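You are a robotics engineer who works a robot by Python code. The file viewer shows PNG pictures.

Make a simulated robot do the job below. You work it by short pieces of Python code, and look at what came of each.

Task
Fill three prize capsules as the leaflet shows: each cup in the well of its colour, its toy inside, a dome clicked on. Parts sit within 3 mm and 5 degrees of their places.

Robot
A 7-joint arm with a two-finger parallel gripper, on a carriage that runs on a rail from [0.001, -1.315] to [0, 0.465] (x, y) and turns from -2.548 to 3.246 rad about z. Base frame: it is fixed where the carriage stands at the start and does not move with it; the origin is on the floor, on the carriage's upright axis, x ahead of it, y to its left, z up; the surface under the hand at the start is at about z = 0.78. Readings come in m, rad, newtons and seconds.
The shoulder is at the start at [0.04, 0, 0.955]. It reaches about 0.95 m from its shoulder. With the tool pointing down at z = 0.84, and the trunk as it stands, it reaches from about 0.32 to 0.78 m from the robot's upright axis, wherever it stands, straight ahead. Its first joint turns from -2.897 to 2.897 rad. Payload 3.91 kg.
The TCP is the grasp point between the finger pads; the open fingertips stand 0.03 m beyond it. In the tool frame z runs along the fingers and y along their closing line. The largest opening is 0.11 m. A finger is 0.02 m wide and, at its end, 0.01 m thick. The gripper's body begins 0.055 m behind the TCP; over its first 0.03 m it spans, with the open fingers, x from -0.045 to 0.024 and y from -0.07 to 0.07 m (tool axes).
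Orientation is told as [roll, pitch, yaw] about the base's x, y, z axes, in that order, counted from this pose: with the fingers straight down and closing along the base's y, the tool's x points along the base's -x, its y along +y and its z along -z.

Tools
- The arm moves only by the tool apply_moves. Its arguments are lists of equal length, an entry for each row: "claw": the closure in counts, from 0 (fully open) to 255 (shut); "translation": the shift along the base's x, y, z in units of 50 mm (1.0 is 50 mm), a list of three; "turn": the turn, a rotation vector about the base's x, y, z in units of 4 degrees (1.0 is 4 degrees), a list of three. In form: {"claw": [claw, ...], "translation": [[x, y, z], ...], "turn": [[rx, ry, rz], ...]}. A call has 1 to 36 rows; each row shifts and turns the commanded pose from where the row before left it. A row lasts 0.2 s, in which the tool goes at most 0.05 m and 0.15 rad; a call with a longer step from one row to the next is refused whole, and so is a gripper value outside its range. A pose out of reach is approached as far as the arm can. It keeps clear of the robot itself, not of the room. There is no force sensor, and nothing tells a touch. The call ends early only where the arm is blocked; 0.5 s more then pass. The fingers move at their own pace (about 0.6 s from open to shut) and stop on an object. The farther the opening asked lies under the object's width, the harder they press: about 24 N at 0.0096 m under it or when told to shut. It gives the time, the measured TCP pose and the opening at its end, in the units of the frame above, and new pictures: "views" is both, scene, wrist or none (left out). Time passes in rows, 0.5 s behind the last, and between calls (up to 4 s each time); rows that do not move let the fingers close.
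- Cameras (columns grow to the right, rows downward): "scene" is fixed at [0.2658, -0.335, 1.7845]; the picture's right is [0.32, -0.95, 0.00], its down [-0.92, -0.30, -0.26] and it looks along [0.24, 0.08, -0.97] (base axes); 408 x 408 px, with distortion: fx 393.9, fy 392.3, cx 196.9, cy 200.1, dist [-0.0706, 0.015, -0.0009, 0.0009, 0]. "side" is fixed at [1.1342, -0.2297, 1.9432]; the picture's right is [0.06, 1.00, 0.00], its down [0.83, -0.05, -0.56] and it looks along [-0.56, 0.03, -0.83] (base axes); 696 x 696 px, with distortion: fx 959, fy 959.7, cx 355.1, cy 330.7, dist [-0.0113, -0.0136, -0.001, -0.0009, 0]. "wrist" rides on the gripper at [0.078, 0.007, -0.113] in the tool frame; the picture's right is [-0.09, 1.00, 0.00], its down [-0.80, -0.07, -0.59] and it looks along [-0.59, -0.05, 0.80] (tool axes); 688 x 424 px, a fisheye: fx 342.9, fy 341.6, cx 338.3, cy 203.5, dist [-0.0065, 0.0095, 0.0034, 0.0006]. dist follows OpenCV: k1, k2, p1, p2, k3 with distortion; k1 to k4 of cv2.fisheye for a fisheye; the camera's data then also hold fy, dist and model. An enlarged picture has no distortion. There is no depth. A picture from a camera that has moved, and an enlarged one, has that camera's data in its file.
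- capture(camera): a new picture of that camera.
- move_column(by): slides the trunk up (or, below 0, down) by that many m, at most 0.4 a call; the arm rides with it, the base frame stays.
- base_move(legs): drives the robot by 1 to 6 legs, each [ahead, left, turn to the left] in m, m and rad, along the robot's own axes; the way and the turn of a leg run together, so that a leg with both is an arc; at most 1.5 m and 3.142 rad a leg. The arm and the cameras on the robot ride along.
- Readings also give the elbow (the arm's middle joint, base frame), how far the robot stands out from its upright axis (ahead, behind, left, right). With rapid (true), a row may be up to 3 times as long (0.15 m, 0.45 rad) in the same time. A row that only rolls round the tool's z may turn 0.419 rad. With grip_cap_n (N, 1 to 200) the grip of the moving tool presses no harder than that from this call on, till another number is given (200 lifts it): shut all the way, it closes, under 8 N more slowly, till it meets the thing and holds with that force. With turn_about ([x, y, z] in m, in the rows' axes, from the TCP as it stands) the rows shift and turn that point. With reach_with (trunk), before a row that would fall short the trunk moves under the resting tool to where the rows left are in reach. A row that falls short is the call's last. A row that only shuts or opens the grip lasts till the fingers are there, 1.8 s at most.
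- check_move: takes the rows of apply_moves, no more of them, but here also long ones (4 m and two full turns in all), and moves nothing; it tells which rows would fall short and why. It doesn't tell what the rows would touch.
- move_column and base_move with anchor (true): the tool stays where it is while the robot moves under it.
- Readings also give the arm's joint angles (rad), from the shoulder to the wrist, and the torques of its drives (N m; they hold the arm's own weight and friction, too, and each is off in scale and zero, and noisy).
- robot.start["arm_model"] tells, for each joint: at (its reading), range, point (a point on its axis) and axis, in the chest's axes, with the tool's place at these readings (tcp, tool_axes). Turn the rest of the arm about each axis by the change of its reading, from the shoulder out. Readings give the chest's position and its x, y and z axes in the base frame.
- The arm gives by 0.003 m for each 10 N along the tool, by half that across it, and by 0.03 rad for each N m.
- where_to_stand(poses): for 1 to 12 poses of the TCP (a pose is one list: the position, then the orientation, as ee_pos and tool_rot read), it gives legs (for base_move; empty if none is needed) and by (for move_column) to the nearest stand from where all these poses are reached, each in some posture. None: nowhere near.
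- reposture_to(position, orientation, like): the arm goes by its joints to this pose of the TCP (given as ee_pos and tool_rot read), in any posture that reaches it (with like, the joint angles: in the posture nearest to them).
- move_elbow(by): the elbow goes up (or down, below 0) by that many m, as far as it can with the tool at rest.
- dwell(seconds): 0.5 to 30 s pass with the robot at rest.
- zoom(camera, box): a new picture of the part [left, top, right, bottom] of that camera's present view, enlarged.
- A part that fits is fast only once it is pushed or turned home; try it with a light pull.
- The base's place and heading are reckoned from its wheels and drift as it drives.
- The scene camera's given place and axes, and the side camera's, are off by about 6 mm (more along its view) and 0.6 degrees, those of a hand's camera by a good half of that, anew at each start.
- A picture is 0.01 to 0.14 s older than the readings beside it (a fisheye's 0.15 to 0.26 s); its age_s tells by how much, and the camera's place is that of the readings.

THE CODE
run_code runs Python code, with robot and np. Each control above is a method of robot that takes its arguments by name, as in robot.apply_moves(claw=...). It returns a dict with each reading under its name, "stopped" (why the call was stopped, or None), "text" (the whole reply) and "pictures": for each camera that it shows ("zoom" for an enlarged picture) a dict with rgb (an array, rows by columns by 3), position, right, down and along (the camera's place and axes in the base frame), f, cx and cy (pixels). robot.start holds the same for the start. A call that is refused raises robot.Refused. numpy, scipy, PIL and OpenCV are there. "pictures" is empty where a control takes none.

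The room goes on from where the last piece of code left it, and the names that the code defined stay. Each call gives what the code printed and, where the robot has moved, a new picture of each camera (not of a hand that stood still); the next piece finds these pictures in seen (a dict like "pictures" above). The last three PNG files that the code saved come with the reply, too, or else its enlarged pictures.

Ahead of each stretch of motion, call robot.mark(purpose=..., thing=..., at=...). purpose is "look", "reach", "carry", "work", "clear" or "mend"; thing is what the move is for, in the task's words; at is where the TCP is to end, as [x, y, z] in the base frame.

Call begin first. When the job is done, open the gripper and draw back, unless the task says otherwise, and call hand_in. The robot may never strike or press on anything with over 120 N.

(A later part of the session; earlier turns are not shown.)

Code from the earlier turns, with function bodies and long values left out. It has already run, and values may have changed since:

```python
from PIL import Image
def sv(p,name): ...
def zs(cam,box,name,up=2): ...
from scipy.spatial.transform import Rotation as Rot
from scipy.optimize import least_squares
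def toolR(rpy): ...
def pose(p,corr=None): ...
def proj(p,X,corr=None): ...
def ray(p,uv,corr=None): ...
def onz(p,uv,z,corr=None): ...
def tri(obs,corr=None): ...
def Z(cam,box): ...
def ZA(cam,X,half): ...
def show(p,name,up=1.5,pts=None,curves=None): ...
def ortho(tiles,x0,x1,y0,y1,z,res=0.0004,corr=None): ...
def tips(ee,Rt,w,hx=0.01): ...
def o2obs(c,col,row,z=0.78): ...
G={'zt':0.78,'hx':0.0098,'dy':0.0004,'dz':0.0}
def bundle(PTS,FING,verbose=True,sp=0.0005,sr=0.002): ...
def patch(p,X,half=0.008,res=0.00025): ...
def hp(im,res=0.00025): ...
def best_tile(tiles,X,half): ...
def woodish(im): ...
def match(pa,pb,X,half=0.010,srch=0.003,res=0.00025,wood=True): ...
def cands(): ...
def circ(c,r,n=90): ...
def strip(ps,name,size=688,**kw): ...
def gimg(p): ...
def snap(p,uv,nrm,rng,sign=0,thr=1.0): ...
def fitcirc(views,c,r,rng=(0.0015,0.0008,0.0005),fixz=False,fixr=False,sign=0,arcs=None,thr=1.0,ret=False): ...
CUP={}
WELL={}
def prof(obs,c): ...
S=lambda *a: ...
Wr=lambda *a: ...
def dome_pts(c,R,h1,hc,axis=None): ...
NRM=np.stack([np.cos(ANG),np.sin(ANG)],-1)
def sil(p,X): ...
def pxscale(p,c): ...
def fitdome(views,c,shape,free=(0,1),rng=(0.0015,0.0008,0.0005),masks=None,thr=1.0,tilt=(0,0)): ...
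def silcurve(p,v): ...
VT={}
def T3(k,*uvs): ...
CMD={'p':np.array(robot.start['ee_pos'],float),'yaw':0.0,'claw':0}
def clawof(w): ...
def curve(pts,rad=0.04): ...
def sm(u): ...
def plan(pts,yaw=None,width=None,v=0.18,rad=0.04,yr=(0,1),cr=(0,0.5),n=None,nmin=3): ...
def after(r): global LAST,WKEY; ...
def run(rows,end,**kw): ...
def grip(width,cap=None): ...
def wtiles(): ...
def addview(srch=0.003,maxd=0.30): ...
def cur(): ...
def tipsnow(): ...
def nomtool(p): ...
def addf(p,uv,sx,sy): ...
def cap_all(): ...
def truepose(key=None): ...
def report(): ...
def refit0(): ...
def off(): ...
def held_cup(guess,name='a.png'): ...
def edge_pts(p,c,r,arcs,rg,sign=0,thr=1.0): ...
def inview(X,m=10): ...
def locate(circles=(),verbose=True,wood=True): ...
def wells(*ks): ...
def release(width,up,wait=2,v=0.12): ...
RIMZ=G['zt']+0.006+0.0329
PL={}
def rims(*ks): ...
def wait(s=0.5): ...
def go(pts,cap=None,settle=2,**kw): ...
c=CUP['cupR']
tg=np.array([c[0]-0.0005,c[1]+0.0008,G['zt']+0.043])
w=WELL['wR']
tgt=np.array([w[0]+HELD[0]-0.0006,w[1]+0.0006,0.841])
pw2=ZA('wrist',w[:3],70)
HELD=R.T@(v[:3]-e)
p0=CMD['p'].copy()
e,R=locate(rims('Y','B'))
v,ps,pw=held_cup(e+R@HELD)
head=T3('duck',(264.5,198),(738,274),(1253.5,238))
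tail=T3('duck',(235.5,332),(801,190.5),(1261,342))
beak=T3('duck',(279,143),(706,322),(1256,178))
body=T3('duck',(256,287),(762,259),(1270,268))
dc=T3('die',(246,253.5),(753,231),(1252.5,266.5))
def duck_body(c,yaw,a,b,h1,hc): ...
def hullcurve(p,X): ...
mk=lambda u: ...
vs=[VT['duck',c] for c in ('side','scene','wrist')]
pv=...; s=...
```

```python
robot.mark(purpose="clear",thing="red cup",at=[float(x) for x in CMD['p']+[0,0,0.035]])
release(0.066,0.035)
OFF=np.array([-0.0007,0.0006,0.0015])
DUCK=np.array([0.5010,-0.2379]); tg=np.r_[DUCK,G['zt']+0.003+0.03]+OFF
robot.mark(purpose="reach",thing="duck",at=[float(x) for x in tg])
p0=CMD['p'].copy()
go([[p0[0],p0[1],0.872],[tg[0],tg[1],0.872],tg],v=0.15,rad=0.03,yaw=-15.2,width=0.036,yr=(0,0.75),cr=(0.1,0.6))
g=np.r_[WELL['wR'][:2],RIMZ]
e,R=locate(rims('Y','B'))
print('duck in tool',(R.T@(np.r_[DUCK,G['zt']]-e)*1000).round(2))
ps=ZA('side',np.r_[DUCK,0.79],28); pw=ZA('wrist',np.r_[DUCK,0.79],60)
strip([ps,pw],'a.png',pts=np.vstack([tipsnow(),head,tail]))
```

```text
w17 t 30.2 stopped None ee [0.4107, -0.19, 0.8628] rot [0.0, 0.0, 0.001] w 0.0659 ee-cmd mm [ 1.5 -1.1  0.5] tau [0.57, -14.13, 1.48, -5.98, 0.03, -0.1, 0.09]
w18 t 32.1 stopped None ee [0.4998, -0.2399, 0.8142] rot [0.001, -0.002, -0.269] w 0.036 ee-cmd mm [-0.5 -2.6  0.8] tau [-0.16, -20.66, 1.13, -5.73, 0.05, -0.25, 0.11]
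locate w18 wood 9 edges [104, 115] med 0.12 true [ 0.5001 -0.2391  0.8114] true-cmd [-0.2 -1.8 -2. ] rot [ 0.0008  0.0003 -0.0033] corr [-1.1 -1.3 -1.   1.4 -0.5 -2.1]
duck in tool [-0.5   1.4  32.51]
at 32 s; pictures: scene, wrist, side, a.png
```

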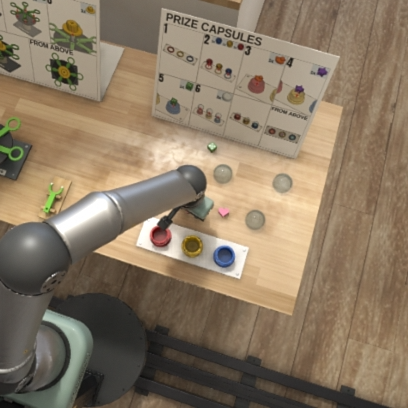

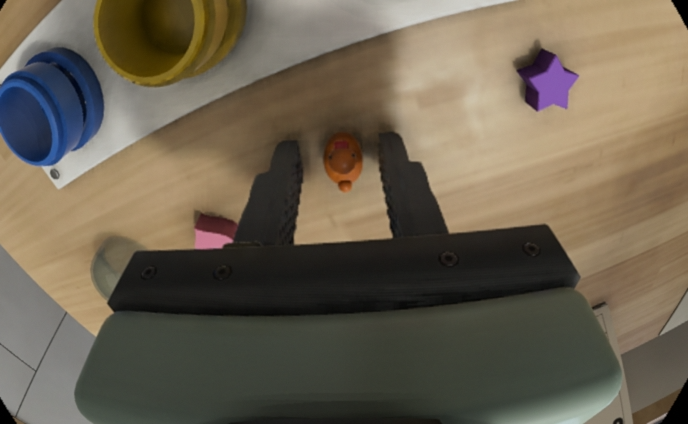

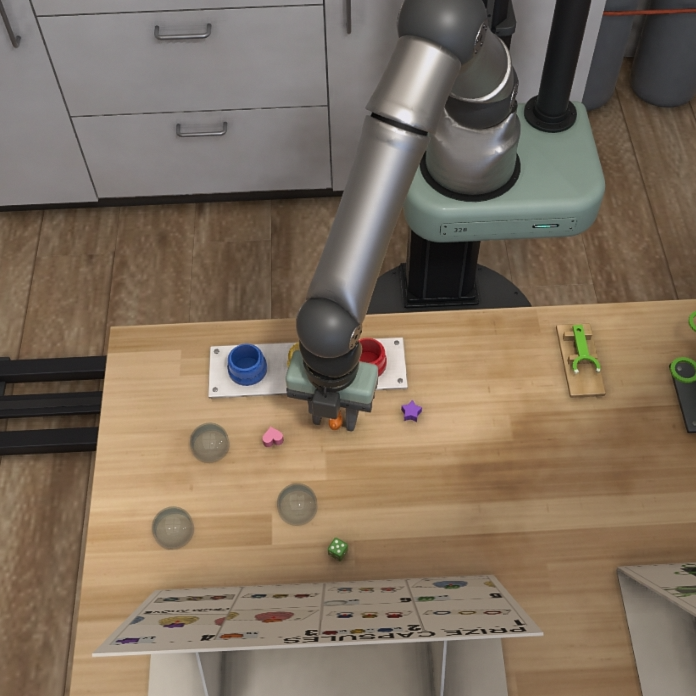

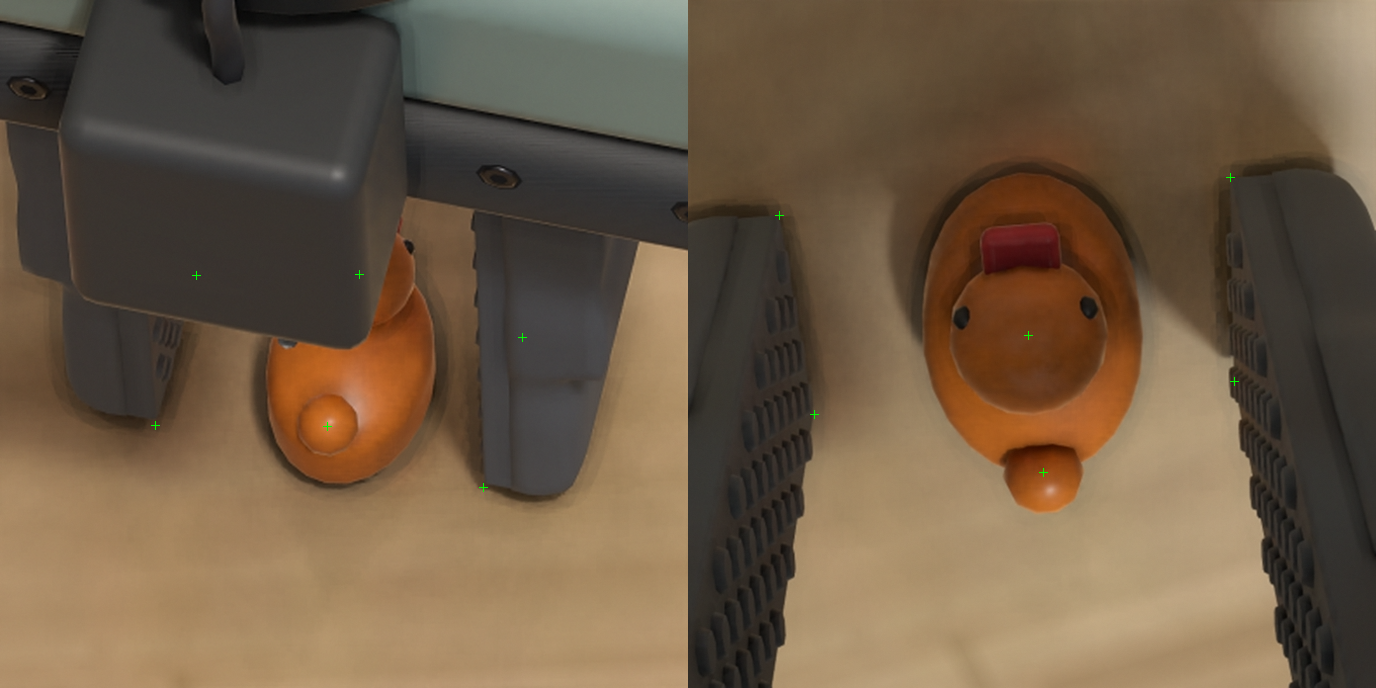

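```python
PL['R']=v.copy()
grip(0.0,cap=7)
pw=ZA('wrist',np.r_[DUCK,0.79],60); show(pw,'b.png',1)
tg=np.r_[PL['R'][:2]+[0,-0.0005],0.8177+0.006+0.03]+np.array([-0.0003,0.0008,0.0017])
robot.mark(purpose="carry",thing="duck",at=[float(tg[0]),float(tg[1]),0.849])
p0=CMD['p'].copy()
go([[p0[0],p0[1],0.88],[tg[0],tg[1],0.88],tg],v=0.15,rad=0.03,yaw=90,yr=(0.08,0.95))
e,R=locate(rims('Y','B'))
g=e+R@np.array([0,0,0.025]); ps=ZA('side',g,36); pw=ZA('wrist',g,75)
strip([ps,pw],'a.png',pts=tipsnow(),curves=[circ(PL['R'][:3],PL['R'][3])])
```

```text
w19 t 33.7 stopped None ee [0.4998, -0.2399, 0.8142] rot [0.001, -0.002, -0.269] w 0.0172 ee-cmd mm [-0.5 -2.6  0.8] tau [0.25, -19.95, 1.11, -6.22, -0.02, -0.13, 0.08]
w20 t 38.2 stopped None ee [0.4098, -0.1903, 0.8549] rot [-0.004, 0.001, 1.571] w 0.0172 ee-cmd mm [ 0.1 -1.8 -0.5] tau [0.26, -14.84, 2.3, -6.0, 0.08, -0.12, 0.19]
locate w20 wood 14 edges [] med 0.19 true [ 0.4098 -0.1889  0.8539] true-cmd [ 0.  -0.5 -1.5] rot [-0.0043  0.0012  0.002 ] corr [-1.6  0.2 -0.9  1.1 -0.4 -0.2]
at 38 s; pictures: scene, wrist, side, b.png, a.png
```

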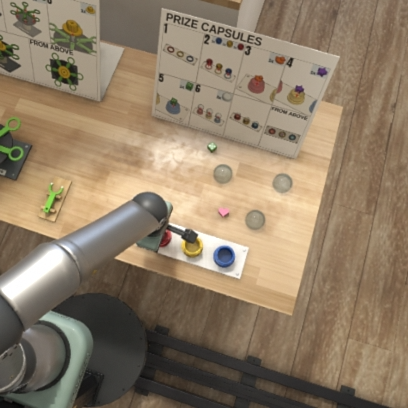

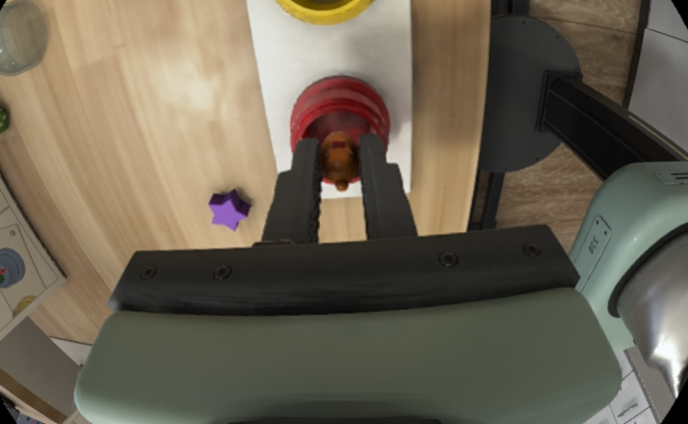

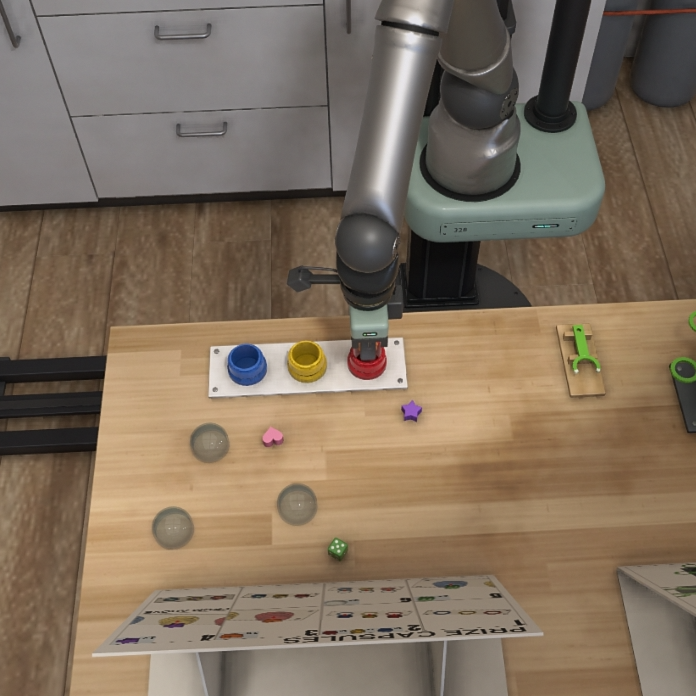

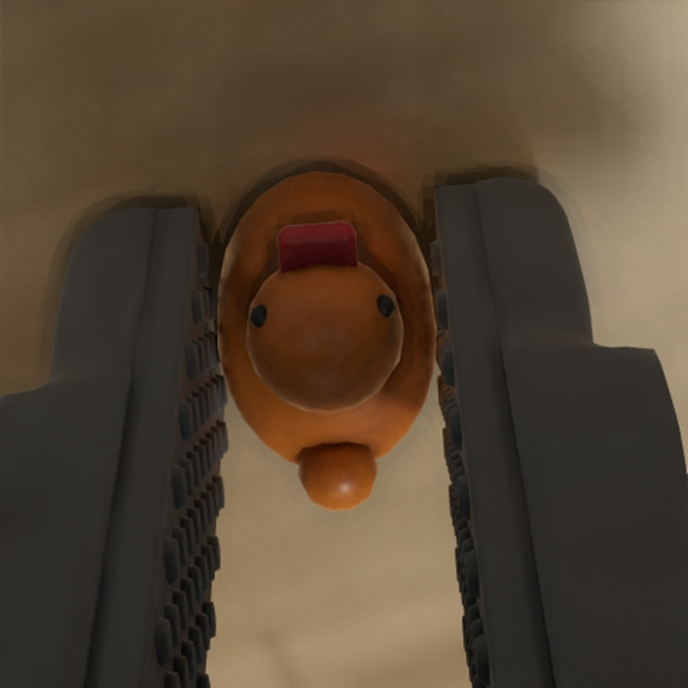

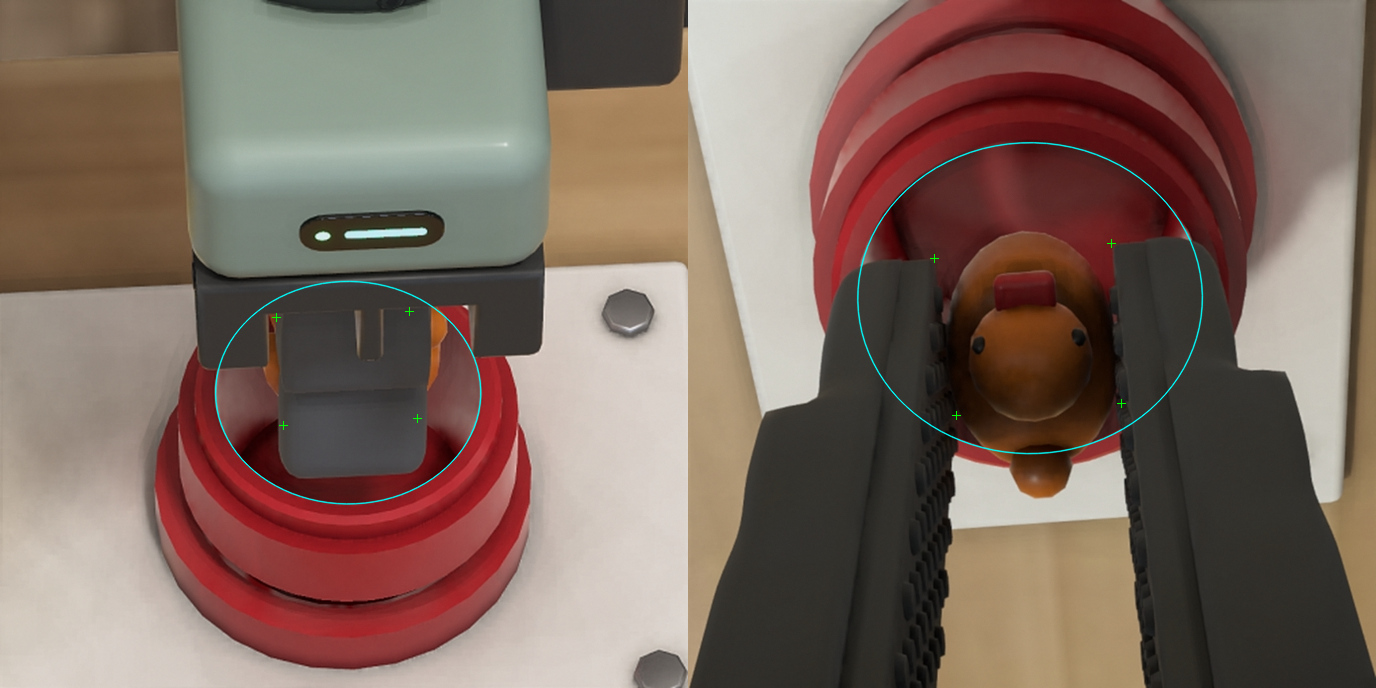

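```python
p0=CMD['p'].copy()
go([p0+[-0.0002,-0.0008,-0.0051]],v=0.02,settle=1)
cap_all(); pw=ZA('wrist',np.r_[PL['R'][:2],0.81],75); ps=ZA('side',np.r_[PL['R'][:2],0.81],36); strip([ps,pw],'b.png')
robot.mark(purpose="clear",thing="duck",at=[float(x) for x in CMD['p']+[0,0,0.02]])
release(0.034,0.020,wait=3)
cap_all(); pw=ZA('wrist',np.r_[PL['R'][:2],0.80],60); ps=ZA('side',np.r_[PL['R'][:2],0.81],36); strip([ps,pw],'a.png')
```

```text
w21 t 39.1 stopped None ee [0.4118, -0.1919, 0.8504] rot [-0.004, 0.001, 1.569] w 0.0172 ee-cmd mm [ 2.3 -2.6  0.1] tau [-0.03, -14.5, 2.18, -5.66, -0.01, -0.2, 0.14]
w22 t 40.9 stopped None ee [0.4103, -0.1904, 0.8716] rot [-0.004, 0.001, 1.569] w 0.0343 ee-cmd mm [ 0.8 -1.1  1.3] tau [0.35, -13.76, 2.49, -6.1, -0.01, -0.07, 0.09]
at 41 s; pictures: scene, wrist, side, b.png, a.png
```

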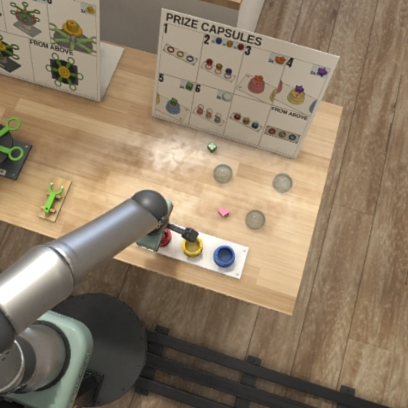

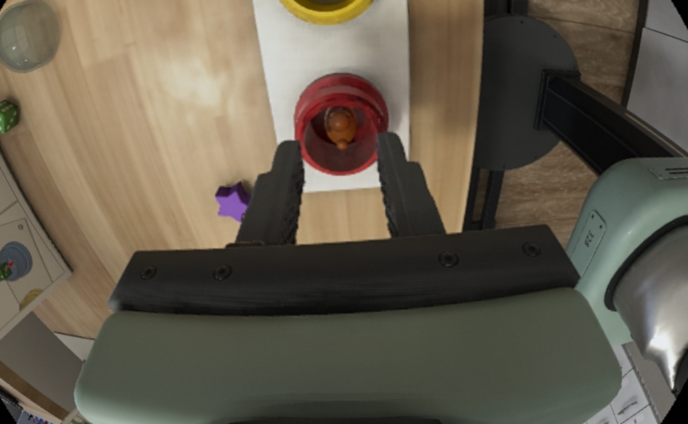

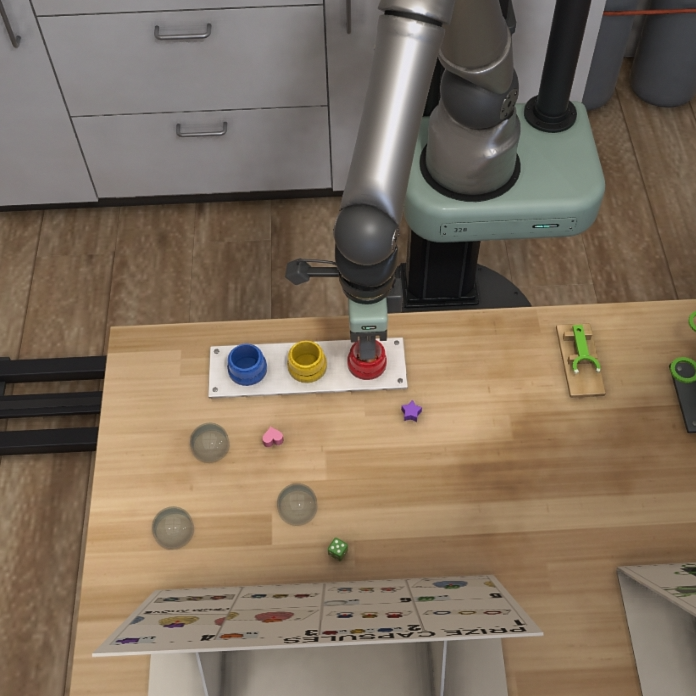

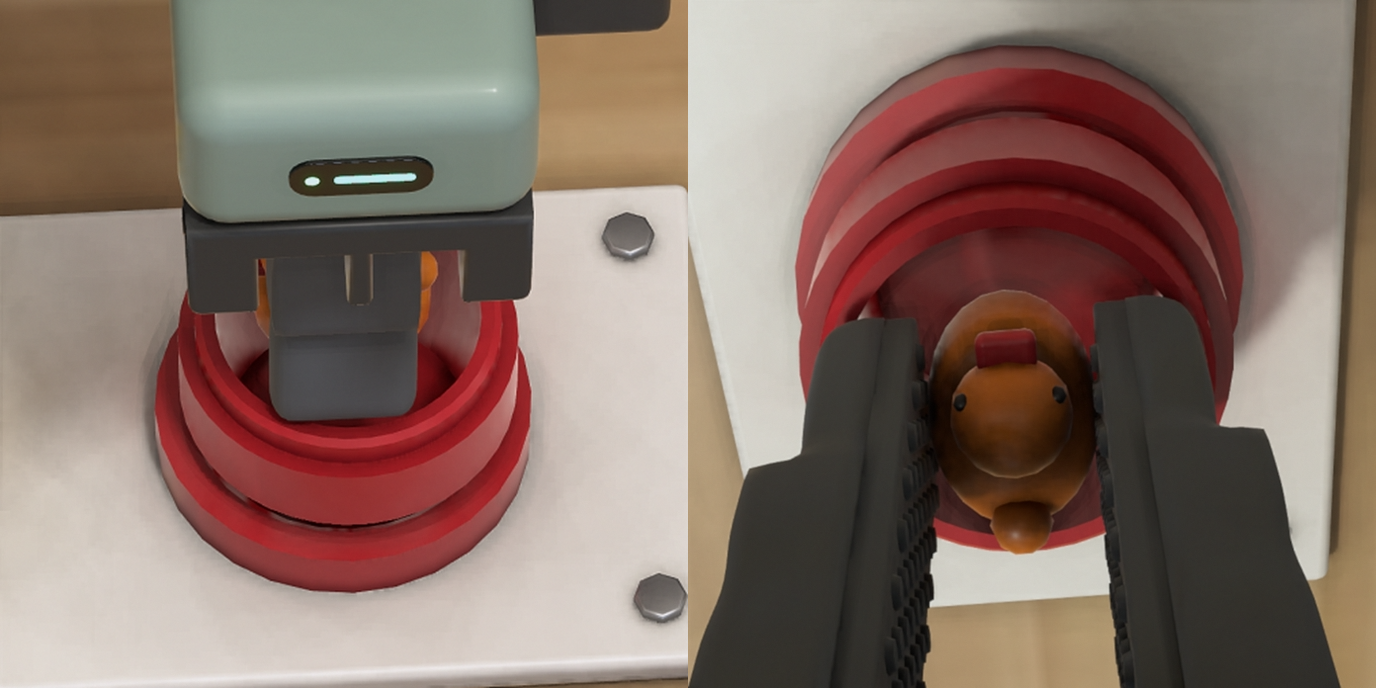

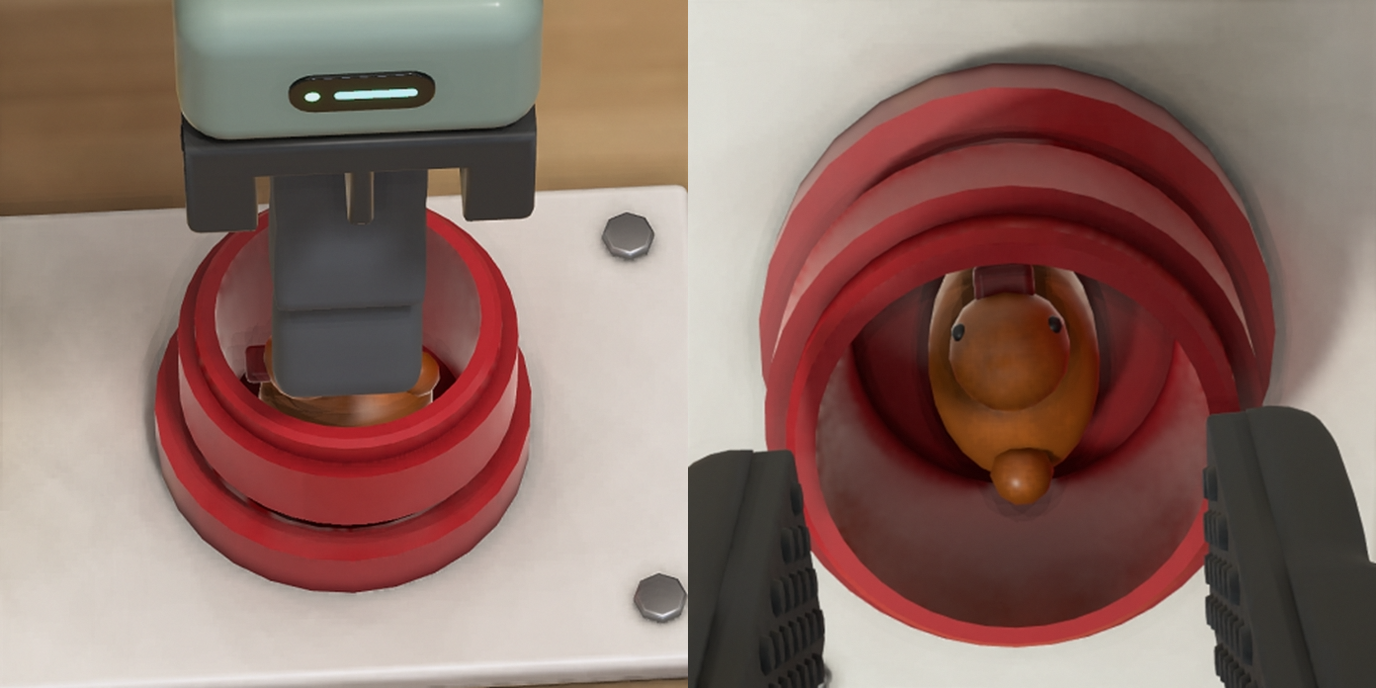

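```python
us=[(265,141),(370,222),(319,331),(178,319),(147,201)]; uw=[(1259,47),(1341,133),(1298,249),(1192,240),(1167,119)]
ST=np.array([T3('star',a,None,b) for a,b in zip(us,uw)]); STAR=ST.mean(0); ang=np.degrees(np.arctan2((ST-STAR)[:,1],(ST-STAR)[:,0]))%72
print(STAR.round(4),STAR[2]-G['zt'],ang,np.linalg.norm(ST-STAR,axis=1))
SA=ang.mean(); yw=SA+18
tg=np.r_[STAR[:2]-0.00143*np.array([-np.sin(np.radians(yw)),np.cos(np.radians(yw))]),G['zt']+0.007+0.03]; TG=tg.copy()
tg=tg+np.array([-0.0004,0.0008,0.0015])
robot.mark(purpose="reach",thing="star",at=[float(x) for x in tg])
go([[tg[0],tg[1],CMD['p'][2]],tg],v=0.15,rad=0.035,yaw=yw,width=0.044,yr=(0,0.8),cr=(0,0.5))
e,R=locate(rims('R','Y'))
print('star tips in tool',((ST-e)@R*1000).round(2),'centre',((STAR-e)@R*1000).round(2))
ps=ZA('side',STAR,30); pw=ZA('wrist',STAR,65)
strip([ps,pw],'a.png',pts=np.vstack([tipsnow(),ST]))
```

```text
star [ 0.4773 -0.1303  0.7917] [0.03 0.03]
star [ 0.4899 -0.1179  0.7918] [0.08 0.08]
star [ 0.5056 -0.1258  0.7923] [0.08 0.08]
star [ 0.5027 -0.1434  0.792 ] [0.06 0.06]
star [ 0.4855 -0.146   0.7921] [0.09 0.09]
[ 0.4922 -0.1327  0.792 ] 0.01305809197495178 [27.07625861 26.76879381 27.26674542 26.4788586  27.2125072 ] [0.01510205 0.01495805 0.0150585  0.01502696 0.01489874]
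w23 t 43.3 stopped None ee [0.4945, -0.135, 0.8173] rot [0.0, 0.002, 0.781] w 0.0445 ee-cmd mm [ 1.7 -2.1 -0.1] tau [0.2, -18.31, 2.4, -5.42, 0.03, -0.11, 0.13]
locate w23 wood 13 edges [] med 0.13 true [ 0.4932 -0.1347  0.8157] true-cmd [ 0.4 -1.8 -1.8] rot [-0.      0.003  -0.0027] corr [-0.2  1.   0.1  0.2  1.  -2.5]
star tips in tool [[  8.2   14.29  24.02]
 [ -9.53  14.22  23.87]
 [-15.09  -2.42  23.32]
 [ -0.65 -12.91  23.63]
 [ 13.4   -2.58  23.6 ]] centre [-0.73  2.12 23.69]
at 43 s; pictures: scene, wrist, side, a.png
```

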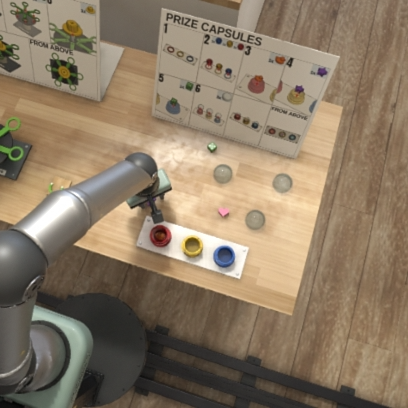

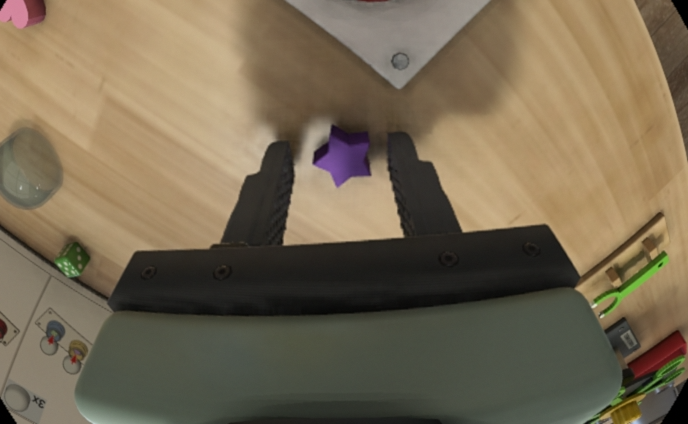

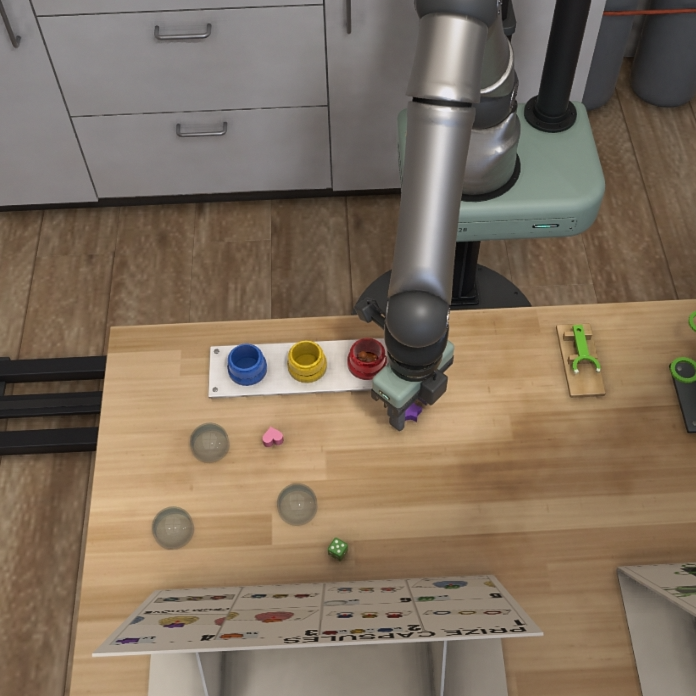

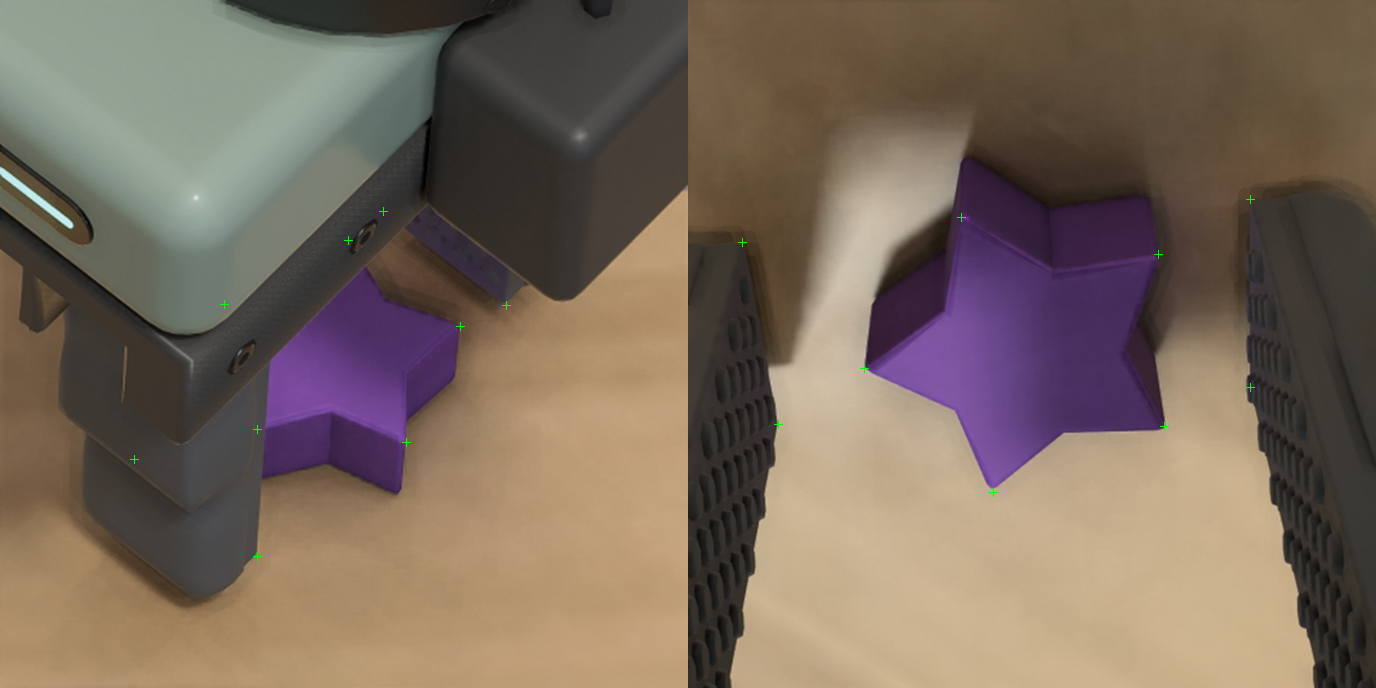

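```python
d=R@np.array([-0.0007,0.0006,0]); d[2]=0
run(dict(claw=[255,255],translation=[(d/0.05).tolist(),[0,0,0]],turn=[[0,0,0]]*2),dict(p=CMD['p']+d,claw=255),grip_cap_n=7)
e,R=locate(rims('R','Y'))
ps=ZA('side',STAR,30); pw=ZA('wrist',STAR,65)
strip([ps,pw],'a.png',pts=np.vstack([tipsnow(),ST]))
```

```text
w24 t 45.3 stopped None ee [0.4933, -0.1344, 0.817] rot [-0.002, 0.002, 0.781] w 0.0275 ee-cmd mm [ 0.4 -2.4 -0.4] tau [0.28, -17.87, 2.12, -5.93, 0.0, -0.14, 0.11]
locate w24 wood 14 edges [] med 0.16 true [ 0.493  -0.1336  0.8162] true-cmd [ 0.1 -1.7 -1.2] rot [-0.0014  0.0022 -0.0023] corr [ 0.1  0.3 -0.1 -1.3  0.1 -1.4]
at 45 s; pictures: scene, wrist, side, a.png
```

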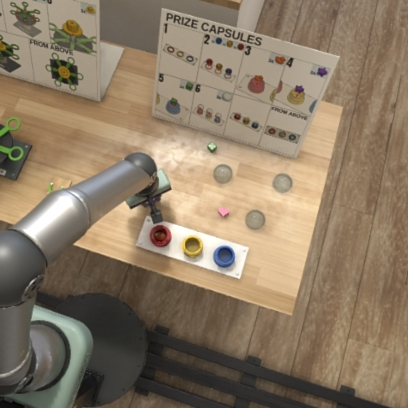

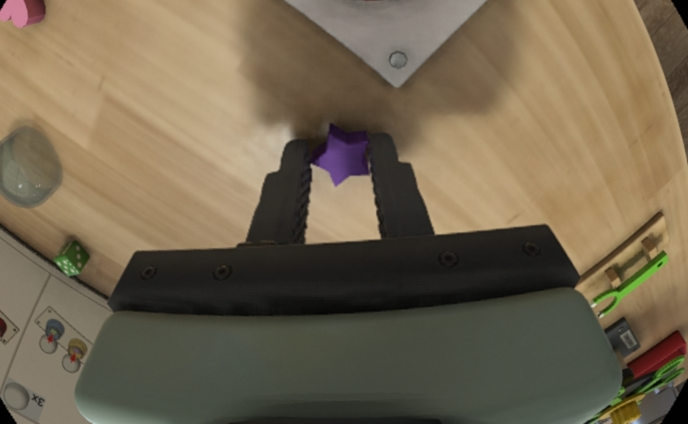

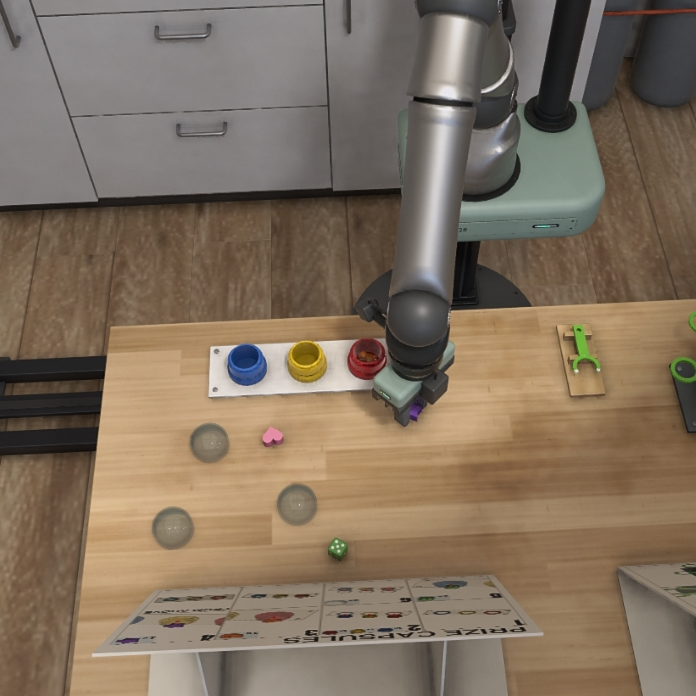

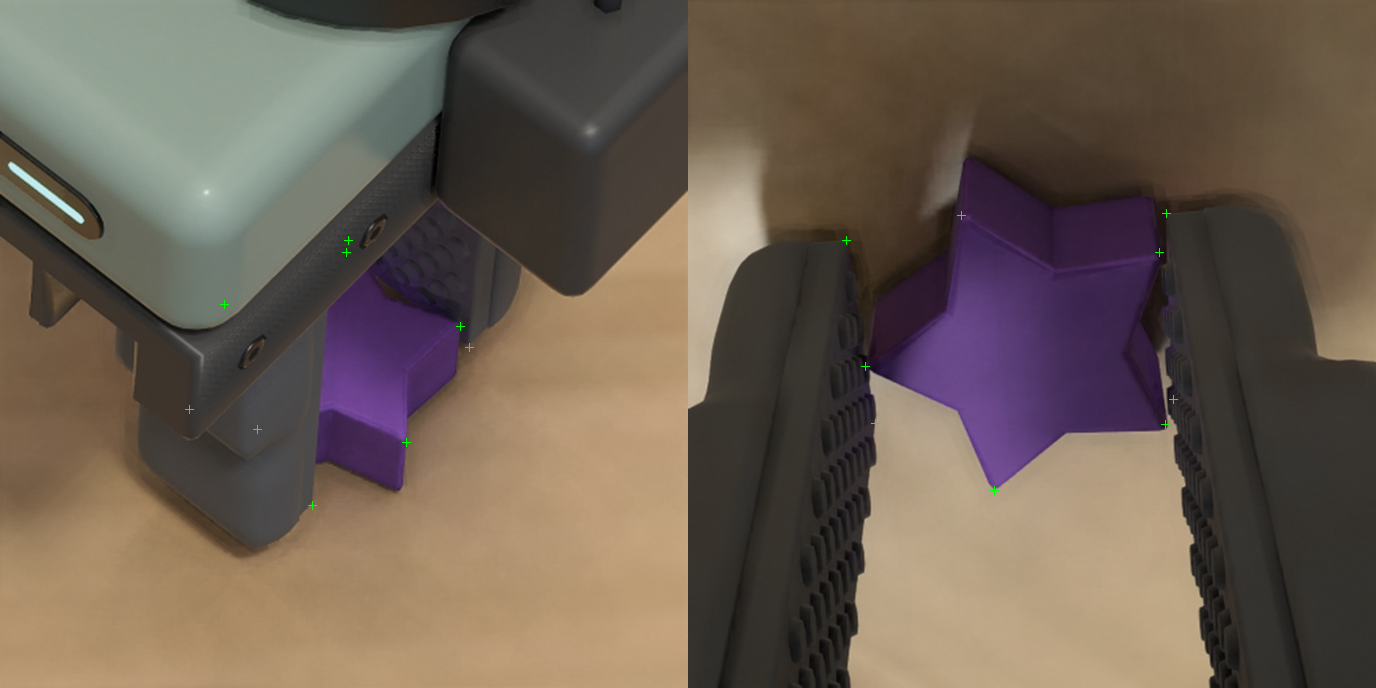

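```python
HS=np.array([-0.0001,0.00145,0.0242]); yw=np.degrees(CMD['yaw'])-SA+0.1
Rg=toolR([0,0,np.radians(yw)])
tg=np.r_[(PL['Y'][:2]+WELL['wY'][:2])/2-(Rg@HS)[:2],0.8177+0.0012+0.03]+np.array([-0.0005,0.0010,0.0015])
robot.mark(purpose="carry",thing="star",at=[float(x) for x in tg])
p0=CMD['p'].copy()
go([[p0[0],p0[1],0.88],[tg[0],tg[1],0.88],tg],v=0.15,rad=0.022,yaw=yw,yr=(0.1,0.8))
e,R=locate(rims('R','B'))
sc_=e+R@HS; print('star-cup mm',((sc_[:2]-PL['Y'][:2])*1000).round(2),'tips over rim',(e[2]-0.03-0.8177)*1000)
STn=np.array([sc_+0.015*np.array([np.cos(a),np.sin(a),0]) for a in np.radians(np.arange(0,360,72))])
ps=ZA('side',sc_,36); pw=ZA('wrist',sc_,80)
strip([ps,pw],'a.png',pts=STn,curves=[circ(PL['Y'][:3],PL['Y'][3])])
```

```text
w25 t 48.0 stopped None ee [0.4103, -0.2757, 0.8506] rot [0.004, 0.002, 0.315] w 0.0275 ee-cmd mm [ 1.1 -0.3  0.2] tau [-0.24, -17.42, 1.51, -5.79, 0.0, -0.19, 0.14]
locate w25 wood 13 edges [120, 120] med 0.27 true [ 0.4097 -0.2759  0.8484] true-cmd [ 0.4 -0.4 -2. ] rot [ 0.0029 -0.0004  0.0007] corr [ 0.3 -0.3 -1.3  0.7 -2.4 -1.4]
star-cup mm [-0.07  0.97] tips over rim 0.7492674660939391
at 48 s; pictures: scene, wrist, side, a.png
```

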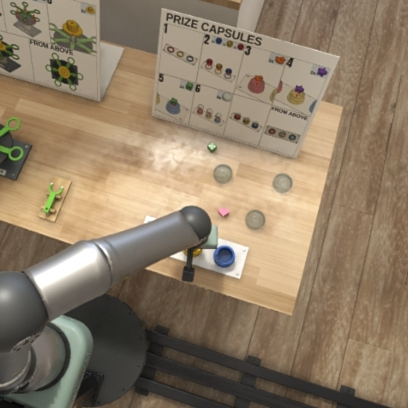

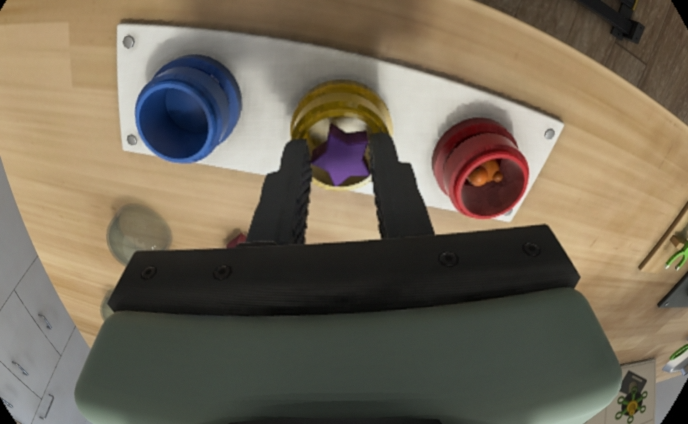

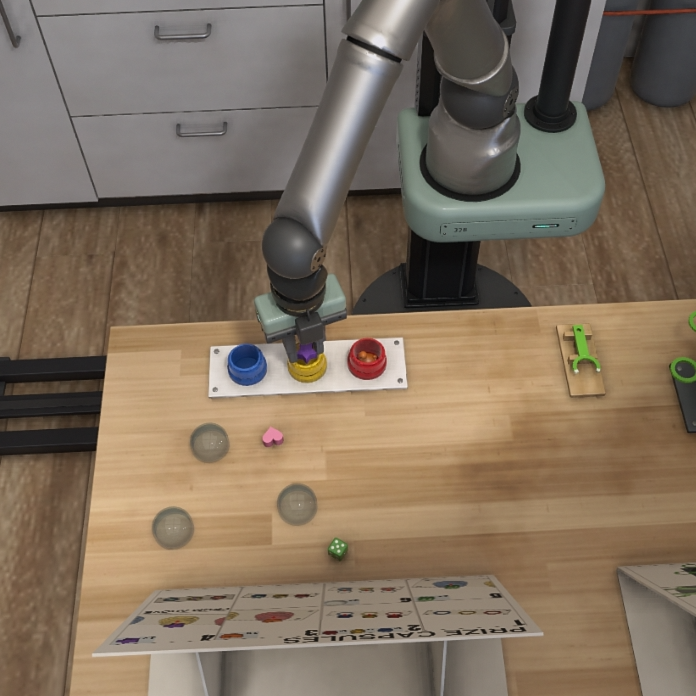

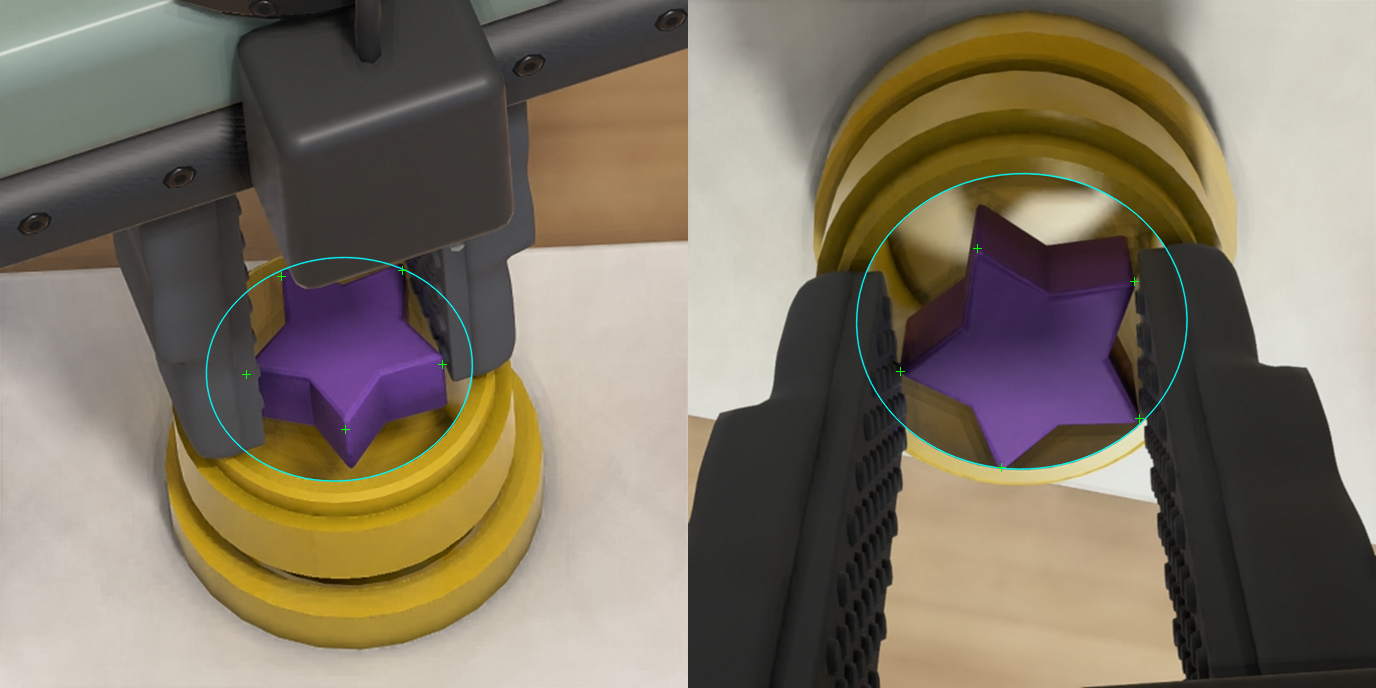

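```python
ps=ZA('side',sc_,18); pw=ZA('wrist',sc_,50)
strip([ps,pw],'a.png')
```

```text
at 48 s; pictures: a.png
```

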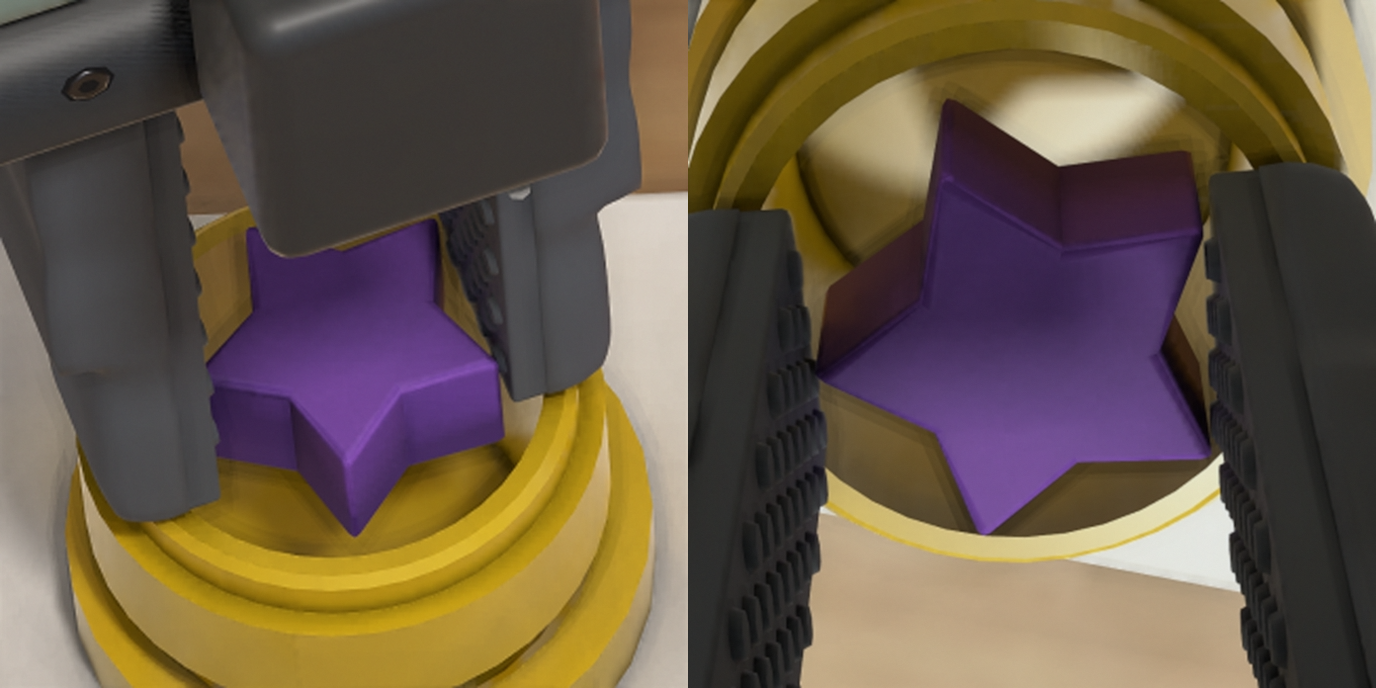

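```python
def T2(ps,pw,a,b):
    X,er=tri([(ps,(np.array(a)+0.5)*ps['rgb'].shape[0]/688-0.5),(pw,(np.array(b)-[688,0]+0.5)*pw['rgb'].shape[0]/688-0.5)]); print(X.round(4),round(er[0]*1000,2)); return X
q=[T2(ps,pw,*ab) for ab in (((347,456),(985,533)),((496,362),(1210,457)),((293,399),(936,432)),((401,392),(1074,462)),((432,303),(1158,352)),((253,313),(921,304)))]
print(STn.round(4),PL['Y'])
```

```text
[ 0.4232 -0.2743  0.826 ] 0.16
[ 0.4135 -0.2602  0.8259] 0.17
[ 0.4161 -0.2793  0.8253] 0.27
[ 0.4162 -0.2693  0.8256] 0.3
[ 0.4064 -0.266   0.8256] 0.13
[ 0.4064 -0.2827  0.8255] 0.05
[[ 0.4243 -0.2744  0.8243]
 [ 0.4139 -0.2601  0.8243]
 [ 0.3972 -0.2656  0.8243]
 [ 0.3972 -0.2832  0.8243]
 [ 0.4139 -0.2886  0.8243]] [ 0.40936655 -0.27534967  0.81757215  0.01944046]
at 48 s; pictures: none, as the robot has not moved
```

```python
robot.mark(purpose="clear",thing="star",at=[float(x) for x in CMD['p']+[0,0,0.02]])
release(0.040,0.020,wait=3)
cap_all(); pw=ZA('wrist',np.r_[PL['Y'][:2],0.80],60); ps=ZA('side',np.r_[PL['Y'][:2],0.81],36); strip([ps,pw],'b.png')
DIE=dc.copy()
tg=np.r_[DIE[:2],G['zt']+0.0125+0.03]+np.array([-0.0005,0.0010,0.0015])
robot.mark(purpose="reach",thing="die",at=[float(x) for x in tg])
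go([[tg[0],tg[1],CMD['p'][2]+0.005],tg],v=0.2,rad=0.035,yaw=-34.4,width=0.038,yr=(0,0.75),cr=(0,0.5))
e,R=locate()
print('die top in tool',((DIE-e)@R*1000).round(2))
ps=ZA('side',DIE,30); pw=ZA('wrist',DIE,65)
strip([ps,pw],'a.png',pts=np.vstack([tipsnow(),DIE]))
```

```text
w26 t 49.8 stopped None ee [0.4101, -0.2769, 0.8697] rot [0.002, 0.002, 0.315] w 0.04 ee-cmd mm [ 0.9 -1.5 -0.7] tau [-0.18, -16.12, 1.22, -6.54, 0.01, -0.05, 0.16]
w27 t 53.2 stopped None ee [0.6874, -0.2422, 0.8235] rot [-0.002, 0.0, -0.604] w 0.0395 ee-cmd mm [ 1.2 -1.2  0.6] tau [0.69, -26.99, 0.53, -7.75, 0.07, -0.06, 0.11]
locate w27 wood 12 edges [] med 0.16 true [ 0.6862 -0.2424  0.8226] true-cmd [ 0.  -1.4 -0.3] rot [-0.0002 -0.0039 -0.0033] corr [ 0.5  0.5 -1.1 -0.4 -0.3 -0.2]
die top in tool [-0.07  0.6  23.75]
at 53 s; pictures: scene, wrist, side, b.png, a.png
```

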